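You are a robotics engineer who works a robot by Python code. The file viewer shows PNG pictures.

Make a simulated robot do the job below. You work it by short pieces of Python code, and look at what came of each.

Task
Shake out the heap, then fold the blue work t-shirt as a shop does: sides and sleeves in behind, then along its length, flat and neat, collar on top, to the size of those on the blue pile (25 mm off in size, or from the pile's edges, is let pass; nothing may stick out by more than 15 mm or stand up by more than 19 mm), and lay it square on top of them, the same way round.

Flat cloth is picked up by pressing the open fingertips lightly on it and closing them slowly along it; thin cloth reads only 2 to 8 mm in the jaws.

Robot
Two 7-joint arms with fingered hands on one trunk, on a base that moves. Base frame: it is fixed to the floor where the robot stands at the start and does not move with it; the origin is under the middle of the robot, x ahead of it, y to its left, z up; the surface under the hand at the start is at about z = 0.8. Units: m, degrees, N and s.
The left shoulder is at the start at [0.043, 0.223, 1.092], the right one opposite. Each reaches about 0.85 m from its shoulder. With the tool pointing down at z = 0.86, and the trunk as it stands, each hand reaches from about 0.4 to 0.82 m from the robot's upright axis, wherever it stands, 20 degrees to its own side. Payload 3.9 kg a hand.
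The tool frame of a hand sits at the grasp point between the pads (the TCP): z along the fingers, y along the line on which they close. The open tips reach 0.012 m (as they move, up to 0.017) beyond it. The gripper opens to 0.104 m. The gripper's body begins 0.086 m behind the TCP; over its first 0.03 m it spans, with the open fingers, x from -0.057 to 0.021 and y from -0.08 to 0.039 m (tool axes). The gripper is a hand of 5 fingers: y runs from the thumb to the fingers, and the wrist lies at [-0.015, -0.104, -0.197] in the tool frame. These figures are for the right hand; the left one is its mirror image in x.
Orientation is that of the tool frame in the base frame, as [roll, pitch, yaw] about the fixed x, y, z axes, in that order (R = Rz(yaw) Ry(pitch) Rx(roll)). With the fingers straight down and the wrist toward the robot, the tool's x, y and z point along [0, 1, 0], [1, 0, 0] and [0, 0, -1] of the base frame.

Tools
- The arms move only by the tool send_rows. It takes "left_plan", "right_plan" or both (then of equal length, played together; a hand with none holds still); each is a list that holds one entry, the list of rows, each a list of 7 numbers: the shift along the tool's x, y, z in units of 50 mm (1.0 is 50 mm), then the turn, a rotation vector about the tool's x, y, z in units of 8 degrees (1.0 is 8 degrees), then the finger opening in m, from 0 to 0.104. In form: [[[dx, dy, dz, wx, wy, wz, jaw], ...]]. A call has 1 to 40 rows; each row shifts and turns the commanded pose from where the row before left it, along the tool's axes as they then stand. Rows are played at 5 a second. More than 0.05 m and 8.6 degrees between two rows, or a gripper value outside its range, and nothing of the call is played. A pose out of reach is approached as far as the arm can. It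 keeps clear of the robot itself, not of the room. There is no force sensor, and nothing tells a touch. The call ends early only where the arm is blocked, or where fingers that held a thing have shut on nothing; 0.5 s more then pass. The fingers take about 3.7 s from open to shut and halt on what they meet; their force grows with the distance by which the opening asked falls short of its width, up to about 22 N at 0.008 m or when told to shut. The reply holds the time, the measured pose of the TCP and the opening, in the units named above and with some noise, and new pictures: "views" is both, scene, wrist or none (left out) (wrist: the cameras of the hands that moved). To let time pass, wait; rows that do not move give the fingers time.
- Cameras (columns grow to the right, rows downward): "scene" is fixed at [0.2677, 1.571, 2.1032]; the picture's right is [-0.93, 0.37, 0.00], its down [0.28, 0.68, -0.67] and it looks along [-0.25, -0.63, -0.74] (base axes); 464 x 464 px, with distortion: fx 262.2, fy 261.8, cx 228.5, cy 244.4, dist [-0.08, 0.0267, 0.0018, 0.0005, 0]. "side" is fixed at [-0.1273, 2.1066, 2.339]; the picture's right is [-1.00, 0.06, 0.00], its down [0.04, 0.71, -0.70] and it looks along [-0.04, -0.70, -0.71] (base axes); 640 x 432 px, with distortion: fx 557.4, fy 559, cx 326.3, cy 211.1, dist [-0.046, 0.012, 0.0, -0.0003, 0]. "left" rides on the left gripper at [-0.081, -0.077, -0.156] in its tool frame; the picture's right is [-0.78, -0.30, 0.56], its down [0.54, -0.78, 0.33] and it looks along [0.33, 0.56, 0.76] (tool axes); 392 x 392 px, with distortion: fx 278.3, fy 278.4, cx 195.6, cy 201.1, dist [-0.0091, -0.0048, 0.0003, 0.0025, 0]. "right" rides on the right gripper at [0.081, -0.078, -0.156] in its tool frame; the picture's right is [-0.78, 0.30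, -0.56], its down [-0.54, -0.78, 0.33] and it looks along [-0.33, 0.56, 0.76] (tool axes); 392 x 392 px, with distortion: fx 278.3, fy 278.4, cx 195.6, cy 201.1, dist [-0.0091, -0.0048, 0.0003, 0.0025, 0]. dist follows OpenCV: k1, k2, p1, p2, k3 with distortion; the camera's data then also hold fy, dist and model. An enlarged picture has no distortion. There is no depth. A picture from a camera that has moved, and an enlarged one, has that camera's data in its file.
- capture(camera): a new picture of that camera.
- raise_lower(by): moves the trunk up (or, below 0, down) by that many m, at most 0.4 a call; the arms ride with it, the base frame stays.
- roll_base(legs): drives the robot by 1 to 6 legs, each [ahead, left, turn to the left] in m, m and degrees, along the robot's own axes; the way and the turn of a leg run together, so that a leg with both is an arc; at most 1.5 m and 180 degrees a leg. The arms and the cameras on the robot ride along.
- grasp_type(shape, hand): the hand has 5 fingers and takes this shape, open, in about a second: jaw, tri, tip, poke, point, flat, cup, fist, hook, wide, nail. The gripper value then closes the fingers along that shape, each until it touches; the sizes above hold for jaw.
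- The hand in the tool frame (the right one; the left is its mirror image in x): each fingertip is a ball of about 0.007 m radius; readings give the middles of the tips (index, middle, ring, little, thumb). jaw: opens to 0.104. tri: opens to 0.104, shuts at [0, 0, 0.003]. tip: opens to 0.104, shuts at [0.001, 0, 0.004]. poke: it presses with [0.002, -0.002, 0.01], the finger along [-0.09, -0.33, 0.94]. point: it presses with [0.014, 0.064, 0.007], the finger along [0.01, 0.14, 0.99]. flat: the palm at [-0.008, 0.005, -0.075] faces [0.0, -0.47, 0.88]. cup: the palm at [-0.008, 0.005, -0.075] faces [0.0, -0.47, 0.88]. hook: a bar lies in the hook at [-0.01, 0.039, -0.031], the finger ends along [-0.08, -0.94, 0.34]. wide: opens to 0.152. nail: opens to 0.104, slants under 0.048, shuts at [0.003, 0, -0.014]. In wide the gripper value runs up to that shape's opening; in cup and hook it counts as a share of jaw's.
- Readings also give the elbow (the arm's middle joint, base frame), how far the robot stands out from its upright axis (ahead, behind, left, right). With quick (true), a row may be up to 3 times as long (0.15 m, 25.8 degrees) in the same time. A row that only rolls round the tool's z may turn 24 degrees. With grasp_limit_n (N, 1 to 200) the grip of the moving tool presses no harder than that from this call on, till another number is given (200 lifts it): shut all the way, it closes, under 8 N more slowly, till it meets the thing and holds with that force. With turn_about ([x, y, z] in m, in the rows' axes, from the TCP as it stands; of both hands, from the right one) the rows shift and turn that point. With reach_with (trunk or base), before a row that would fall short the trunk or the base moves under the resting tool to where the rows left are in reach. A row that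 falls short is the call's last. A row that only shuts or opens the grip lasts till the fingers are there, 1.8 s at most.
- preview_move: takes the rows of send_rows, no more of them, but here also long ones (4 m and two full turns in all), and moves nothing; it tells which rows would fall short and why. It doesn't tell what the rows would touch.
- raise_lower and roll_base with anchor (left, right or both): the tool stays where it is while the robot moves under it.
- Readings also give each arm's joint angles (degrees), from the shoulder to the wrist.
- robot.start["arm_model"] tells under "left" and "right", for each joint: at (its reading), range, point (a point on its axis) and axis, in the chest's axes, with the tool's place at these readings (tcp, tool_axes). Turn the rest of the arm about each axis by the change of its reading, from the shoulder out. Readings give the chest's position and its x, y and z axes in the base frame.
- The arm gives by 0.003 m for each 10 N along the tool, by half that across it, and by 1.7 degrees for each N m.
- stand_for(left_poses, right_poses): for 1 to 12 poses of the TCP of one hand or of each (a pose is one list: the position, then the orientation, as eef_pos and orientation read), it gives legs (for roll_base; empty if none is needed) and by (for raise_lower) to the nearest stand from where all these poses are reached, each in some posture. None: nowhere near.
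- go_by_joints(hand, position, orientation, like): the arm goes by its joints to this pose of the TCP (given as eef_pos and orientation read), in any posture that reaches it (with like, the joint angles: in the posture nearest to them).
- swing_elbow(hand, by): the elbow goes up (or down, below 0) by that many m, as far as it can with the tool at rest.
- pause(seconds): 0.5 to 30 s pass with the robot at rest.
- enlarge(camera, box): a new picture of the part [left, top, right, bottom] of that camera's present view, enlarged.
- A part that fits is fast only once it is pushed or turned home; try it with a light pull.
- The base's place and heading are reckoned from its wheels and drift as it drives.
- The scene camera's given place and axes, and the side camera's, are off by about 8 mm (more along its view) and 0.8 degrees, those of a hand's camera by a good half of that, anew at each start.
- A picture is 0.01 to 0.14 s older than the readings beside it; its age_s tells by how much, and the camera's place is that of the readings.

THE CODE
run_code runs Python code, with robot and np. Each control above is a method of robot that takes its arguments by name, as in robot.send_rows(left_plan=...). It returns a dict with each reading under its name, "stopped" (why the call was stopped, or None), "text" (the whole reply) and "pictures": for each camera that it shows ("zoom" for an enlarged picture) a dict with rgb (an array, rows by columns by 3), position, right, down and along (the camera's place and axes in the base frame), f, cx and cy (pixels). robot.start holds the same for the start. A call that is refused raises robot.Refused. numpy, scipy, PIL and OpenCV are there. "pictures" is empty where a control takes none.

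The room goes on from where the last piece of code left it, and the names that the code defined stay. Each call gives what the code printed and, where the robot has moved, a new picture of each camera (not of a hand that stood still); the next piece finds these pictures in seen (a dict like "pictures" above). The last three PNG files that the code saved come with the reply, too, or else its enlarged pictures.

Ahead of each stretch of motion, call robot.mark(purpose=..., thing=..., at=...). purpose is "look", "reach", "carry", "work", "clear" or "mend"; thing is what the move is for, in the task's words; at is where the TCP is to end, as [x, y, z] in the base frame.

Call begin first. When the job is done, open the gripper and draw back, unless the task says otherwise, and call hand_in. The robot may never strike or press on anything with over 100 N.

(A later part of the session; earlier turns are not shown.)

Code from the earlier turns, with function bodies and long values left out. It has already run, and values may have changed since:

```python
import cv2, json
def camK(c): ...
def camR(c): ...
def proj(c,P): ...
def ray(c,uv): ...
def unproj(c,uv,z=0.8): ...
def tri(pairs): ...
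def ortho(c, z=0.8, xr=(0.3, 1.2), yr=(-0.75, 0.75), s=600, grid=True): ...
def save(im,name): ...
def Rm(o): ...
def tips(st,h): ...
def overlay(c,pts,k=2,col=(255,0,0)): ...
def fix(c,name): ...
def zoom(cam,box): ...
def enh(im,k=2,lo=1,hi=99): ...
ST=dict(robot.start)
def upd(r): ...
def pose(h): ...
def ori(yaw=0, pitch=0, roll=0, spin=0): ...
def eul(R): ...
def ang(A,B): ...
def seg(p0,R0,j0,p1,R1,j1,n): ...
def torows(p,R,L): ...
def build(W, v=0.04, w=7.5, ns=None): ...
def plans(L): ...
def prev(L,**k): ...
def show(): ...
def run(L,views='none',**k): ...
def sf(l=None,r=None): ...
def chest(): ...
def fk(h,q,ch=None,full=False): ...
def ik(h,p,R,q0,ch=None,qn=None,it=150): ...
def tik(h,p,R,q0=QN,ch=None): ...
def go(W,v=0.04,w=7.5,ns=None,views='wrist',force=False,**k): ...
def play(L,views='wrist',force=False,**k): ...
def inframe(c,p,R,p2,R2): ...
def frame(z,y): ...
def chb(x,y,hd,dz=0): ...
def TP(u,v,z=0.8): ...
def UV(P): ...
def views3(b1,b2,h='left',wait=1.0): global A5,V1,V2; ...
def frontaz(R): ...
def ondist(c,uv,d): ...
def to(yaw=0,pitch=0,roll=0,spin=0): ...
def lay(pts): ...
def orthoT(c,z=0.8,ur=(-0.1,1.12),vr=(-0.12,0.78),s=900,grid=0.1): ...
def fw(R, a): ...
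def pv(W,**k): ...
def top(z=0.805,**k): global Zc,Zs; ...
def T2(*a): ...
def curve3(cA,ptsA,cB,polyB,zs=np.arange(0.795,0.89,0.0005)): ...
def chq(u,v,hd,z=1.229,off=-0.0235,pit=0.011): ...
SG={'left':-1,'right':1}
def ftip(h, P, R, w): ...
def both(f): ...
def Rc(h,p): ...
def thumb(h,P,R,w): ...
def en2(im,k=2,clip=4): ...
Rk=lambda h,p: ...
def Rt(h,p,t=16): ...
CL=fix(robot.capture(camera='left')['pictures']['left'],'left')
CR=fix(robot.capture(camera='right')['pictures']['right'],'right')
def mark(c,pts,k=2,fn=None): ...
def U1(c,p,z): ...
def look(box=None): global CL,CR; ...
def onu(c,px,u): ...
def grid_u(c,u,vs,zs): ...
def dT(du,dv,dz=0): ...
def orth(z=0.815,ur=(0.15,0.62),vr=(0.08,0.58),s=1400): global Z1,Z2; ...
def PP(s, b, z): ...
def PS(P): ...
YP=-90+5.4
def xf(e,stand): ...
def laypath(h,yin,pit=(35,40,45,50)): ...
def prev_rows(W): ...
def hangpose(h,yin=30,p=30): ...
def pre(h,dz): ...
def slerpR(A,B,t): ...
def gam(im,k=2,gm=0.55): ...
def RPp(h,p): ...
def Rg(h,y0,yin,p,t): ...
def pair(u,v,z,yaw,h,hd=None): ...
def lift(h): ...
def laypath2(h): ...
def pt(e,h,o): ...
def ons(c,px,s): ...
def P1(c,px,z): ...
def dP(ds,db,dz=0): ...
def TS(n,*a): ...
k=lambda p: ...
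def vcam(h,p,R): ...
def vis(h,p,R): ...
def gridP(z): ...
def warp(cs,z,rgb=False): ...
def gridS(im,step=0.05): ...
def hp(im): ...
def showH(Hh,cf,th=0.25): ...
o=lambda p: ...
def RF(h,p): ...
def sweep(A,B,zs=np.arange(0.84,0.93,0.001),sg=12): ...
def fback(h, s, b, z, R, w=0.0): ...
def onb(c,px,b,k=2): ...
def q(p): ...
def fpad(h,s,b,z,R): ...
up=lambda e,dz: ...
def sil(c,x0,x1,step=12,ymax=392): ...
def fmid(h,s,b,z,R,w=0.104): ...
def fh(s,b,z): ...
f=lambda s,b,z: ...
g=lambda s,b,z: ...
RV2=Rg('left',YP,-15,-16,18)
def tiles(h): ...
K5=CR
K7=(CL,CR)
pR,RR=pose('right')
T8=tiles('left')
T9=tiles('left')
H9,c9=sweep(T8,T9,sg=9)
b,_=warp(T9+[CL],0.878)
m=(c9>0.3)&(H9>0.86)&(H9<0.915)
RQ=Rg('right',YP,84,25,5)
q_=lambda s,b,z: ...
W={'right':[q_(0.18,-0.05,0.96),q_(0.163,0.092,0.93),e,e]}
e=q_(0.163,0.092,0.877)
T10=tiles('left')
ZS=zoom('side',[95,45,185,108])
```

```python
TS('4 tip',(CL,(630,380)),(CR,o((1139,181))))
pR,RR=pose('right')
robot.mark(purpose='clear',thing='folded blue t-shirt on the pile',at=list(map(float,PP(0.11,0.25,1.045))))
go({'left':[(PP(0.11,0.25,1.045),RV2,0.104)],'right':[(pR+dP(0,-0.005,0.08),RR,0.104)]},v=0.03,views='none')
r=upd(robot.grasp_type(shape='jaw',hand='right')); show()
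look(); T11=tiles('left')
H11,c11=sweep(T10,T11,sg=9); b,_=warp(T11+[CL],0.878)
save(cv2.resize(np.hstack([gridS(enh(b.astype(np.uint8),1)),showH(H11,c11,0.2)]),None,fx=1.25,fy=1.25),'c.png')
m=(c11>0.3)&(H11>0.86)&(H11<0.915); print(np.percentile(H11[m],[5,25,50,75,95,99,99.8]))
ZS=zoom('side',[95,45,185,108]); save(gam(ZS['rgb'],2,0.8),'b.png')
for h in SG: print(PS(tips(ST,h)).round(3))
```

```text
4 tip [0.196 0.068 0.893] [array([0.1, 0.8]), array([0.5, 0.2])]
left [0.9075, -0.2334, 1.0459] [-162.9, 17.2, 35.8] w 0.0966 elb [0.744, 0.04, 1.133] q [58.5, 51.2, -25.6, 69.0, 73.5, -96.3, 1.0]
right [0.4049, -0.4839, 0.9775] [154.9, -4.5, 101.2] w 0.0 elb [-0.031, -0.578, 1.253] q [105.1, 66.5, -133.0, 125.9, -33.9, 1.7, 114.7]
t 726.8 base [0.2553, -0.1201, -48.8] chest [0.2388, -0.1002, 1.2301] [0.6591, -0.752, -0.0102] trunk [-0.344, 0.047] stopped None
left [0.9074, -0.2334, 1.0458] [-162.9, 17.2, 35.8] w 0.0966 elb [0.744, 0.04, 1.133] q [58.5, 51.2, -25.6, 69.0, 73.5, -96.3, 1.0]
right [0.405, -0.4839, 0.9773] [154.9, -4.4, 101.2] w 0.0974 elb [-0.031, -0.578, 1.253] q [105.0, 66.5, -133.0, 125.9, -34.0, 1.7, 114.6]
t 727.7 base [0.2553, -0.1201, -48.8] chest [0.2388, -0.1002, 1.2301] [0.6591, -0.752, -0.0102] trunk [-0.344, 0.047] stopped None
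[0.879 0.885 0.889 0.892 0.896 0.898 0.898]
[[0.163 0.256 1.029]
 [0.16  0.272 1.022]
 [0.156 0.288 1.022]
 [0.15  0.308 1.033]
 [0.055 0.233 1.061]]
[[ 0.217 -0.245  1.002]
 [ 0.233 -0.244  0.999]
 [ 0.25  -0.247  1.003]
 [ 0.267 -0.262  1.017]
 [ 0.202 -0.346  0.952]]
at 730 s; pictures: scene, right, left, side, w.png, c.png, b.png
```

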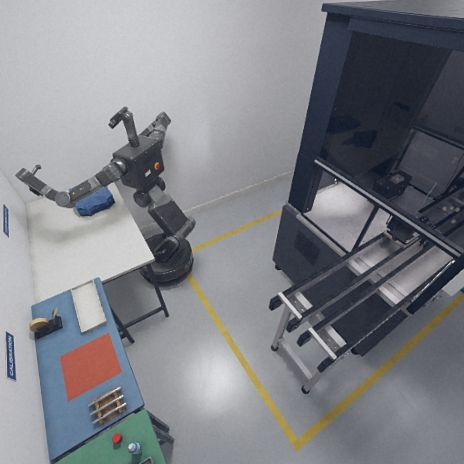

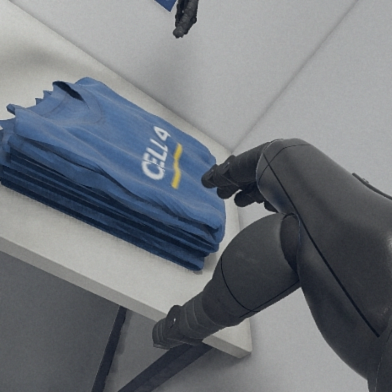

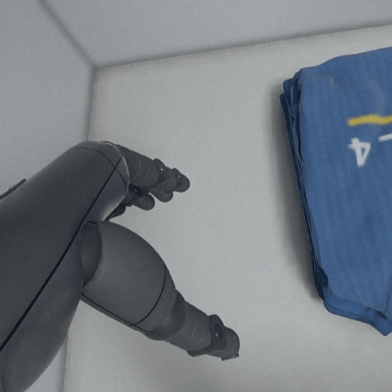

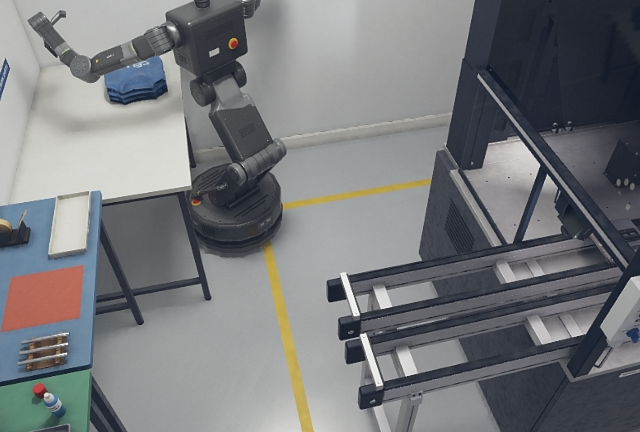

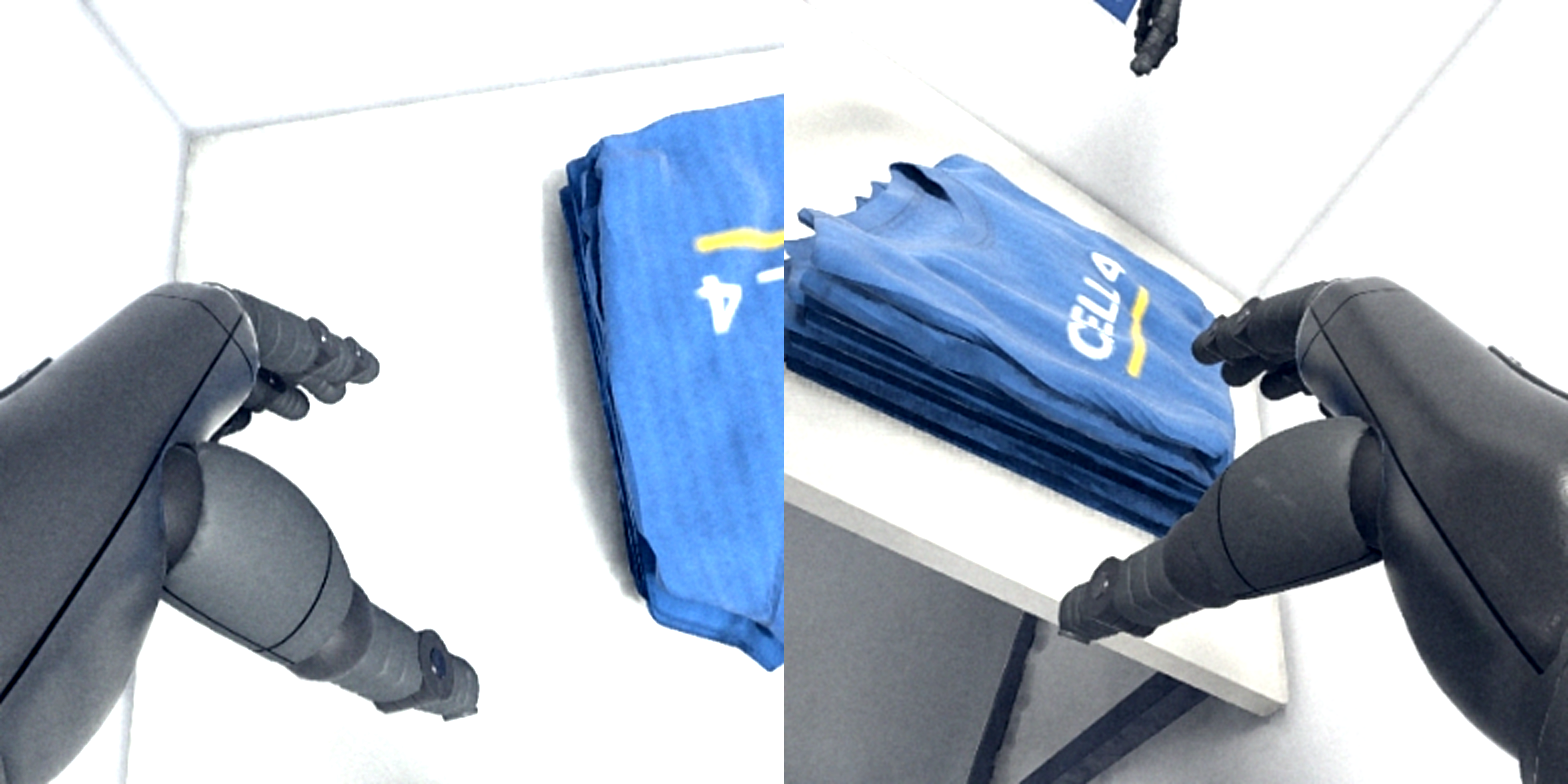

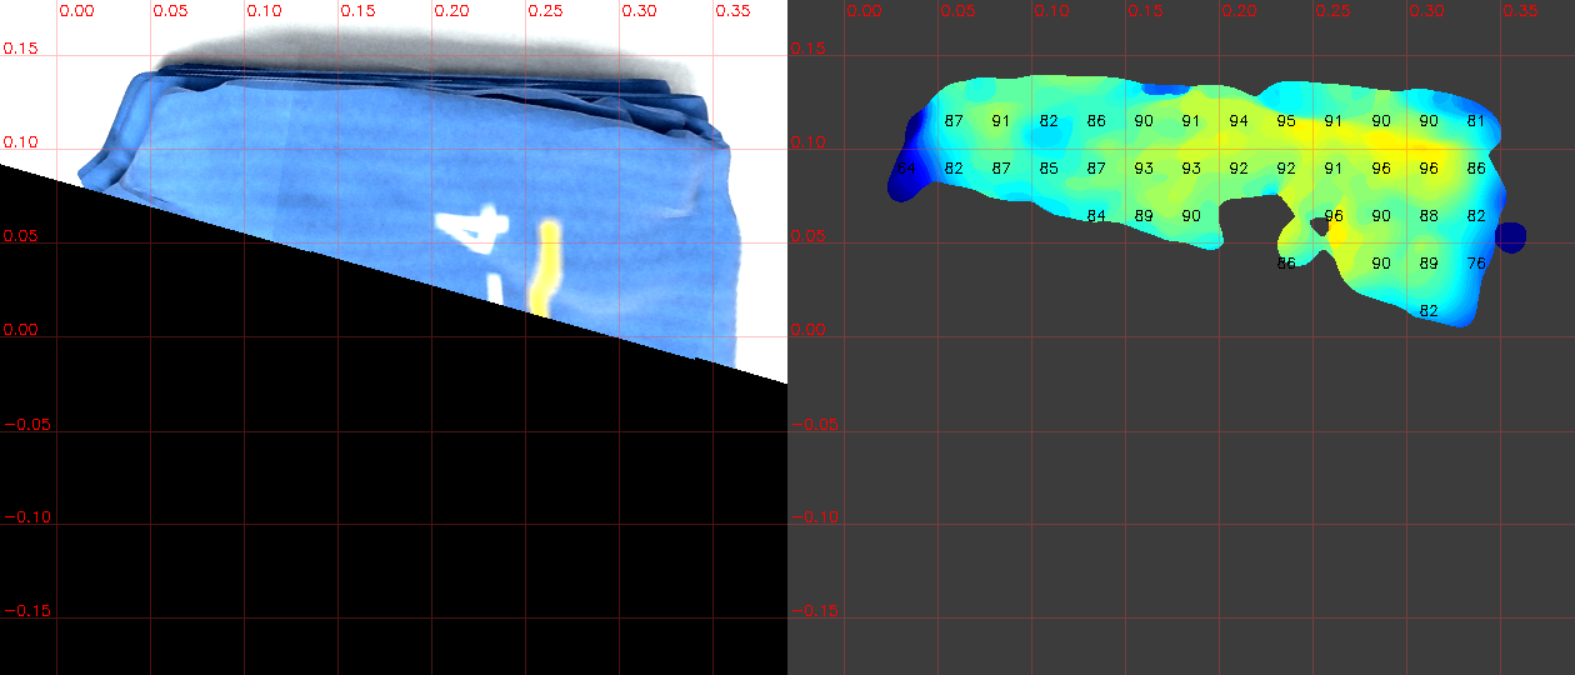

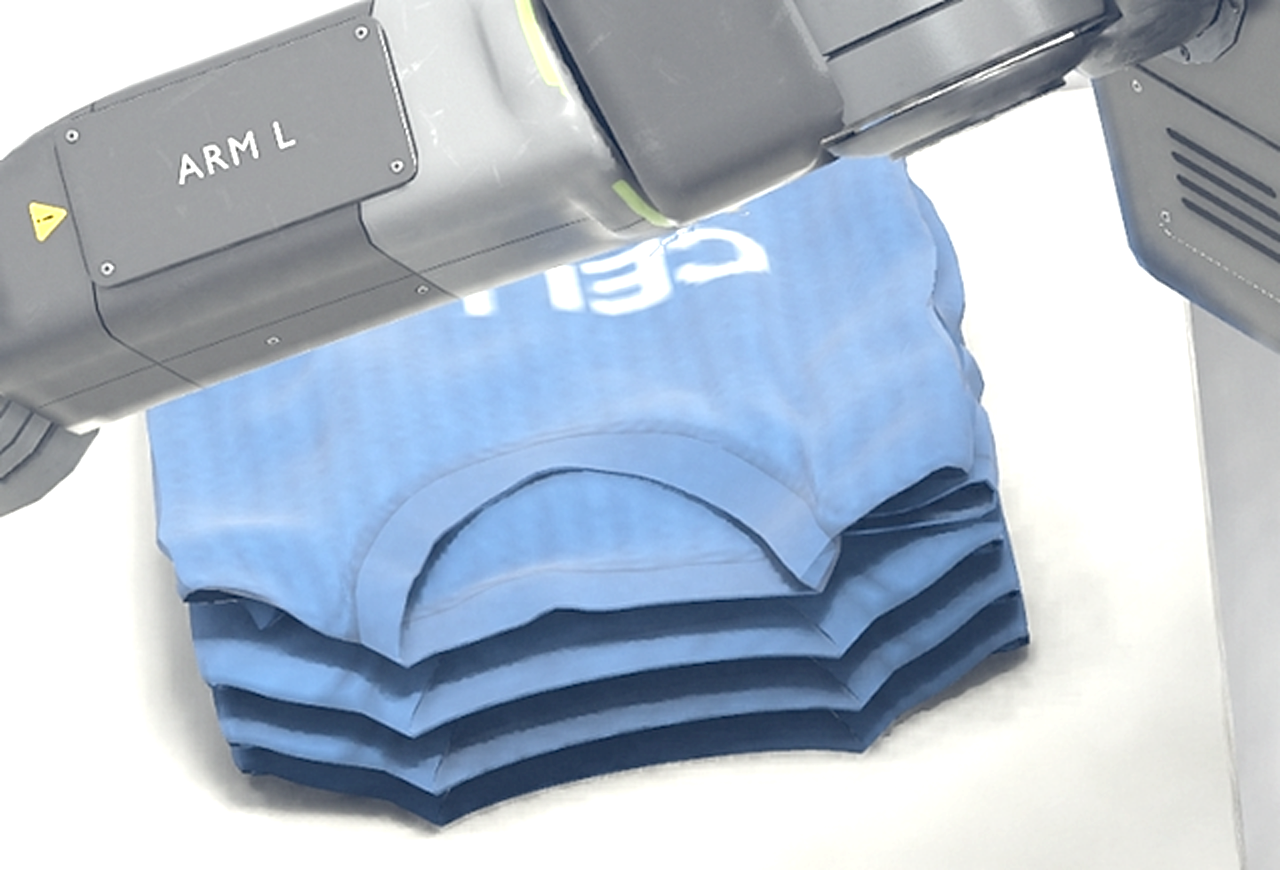

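Request:
hand_in()

```text
Handed in.
```

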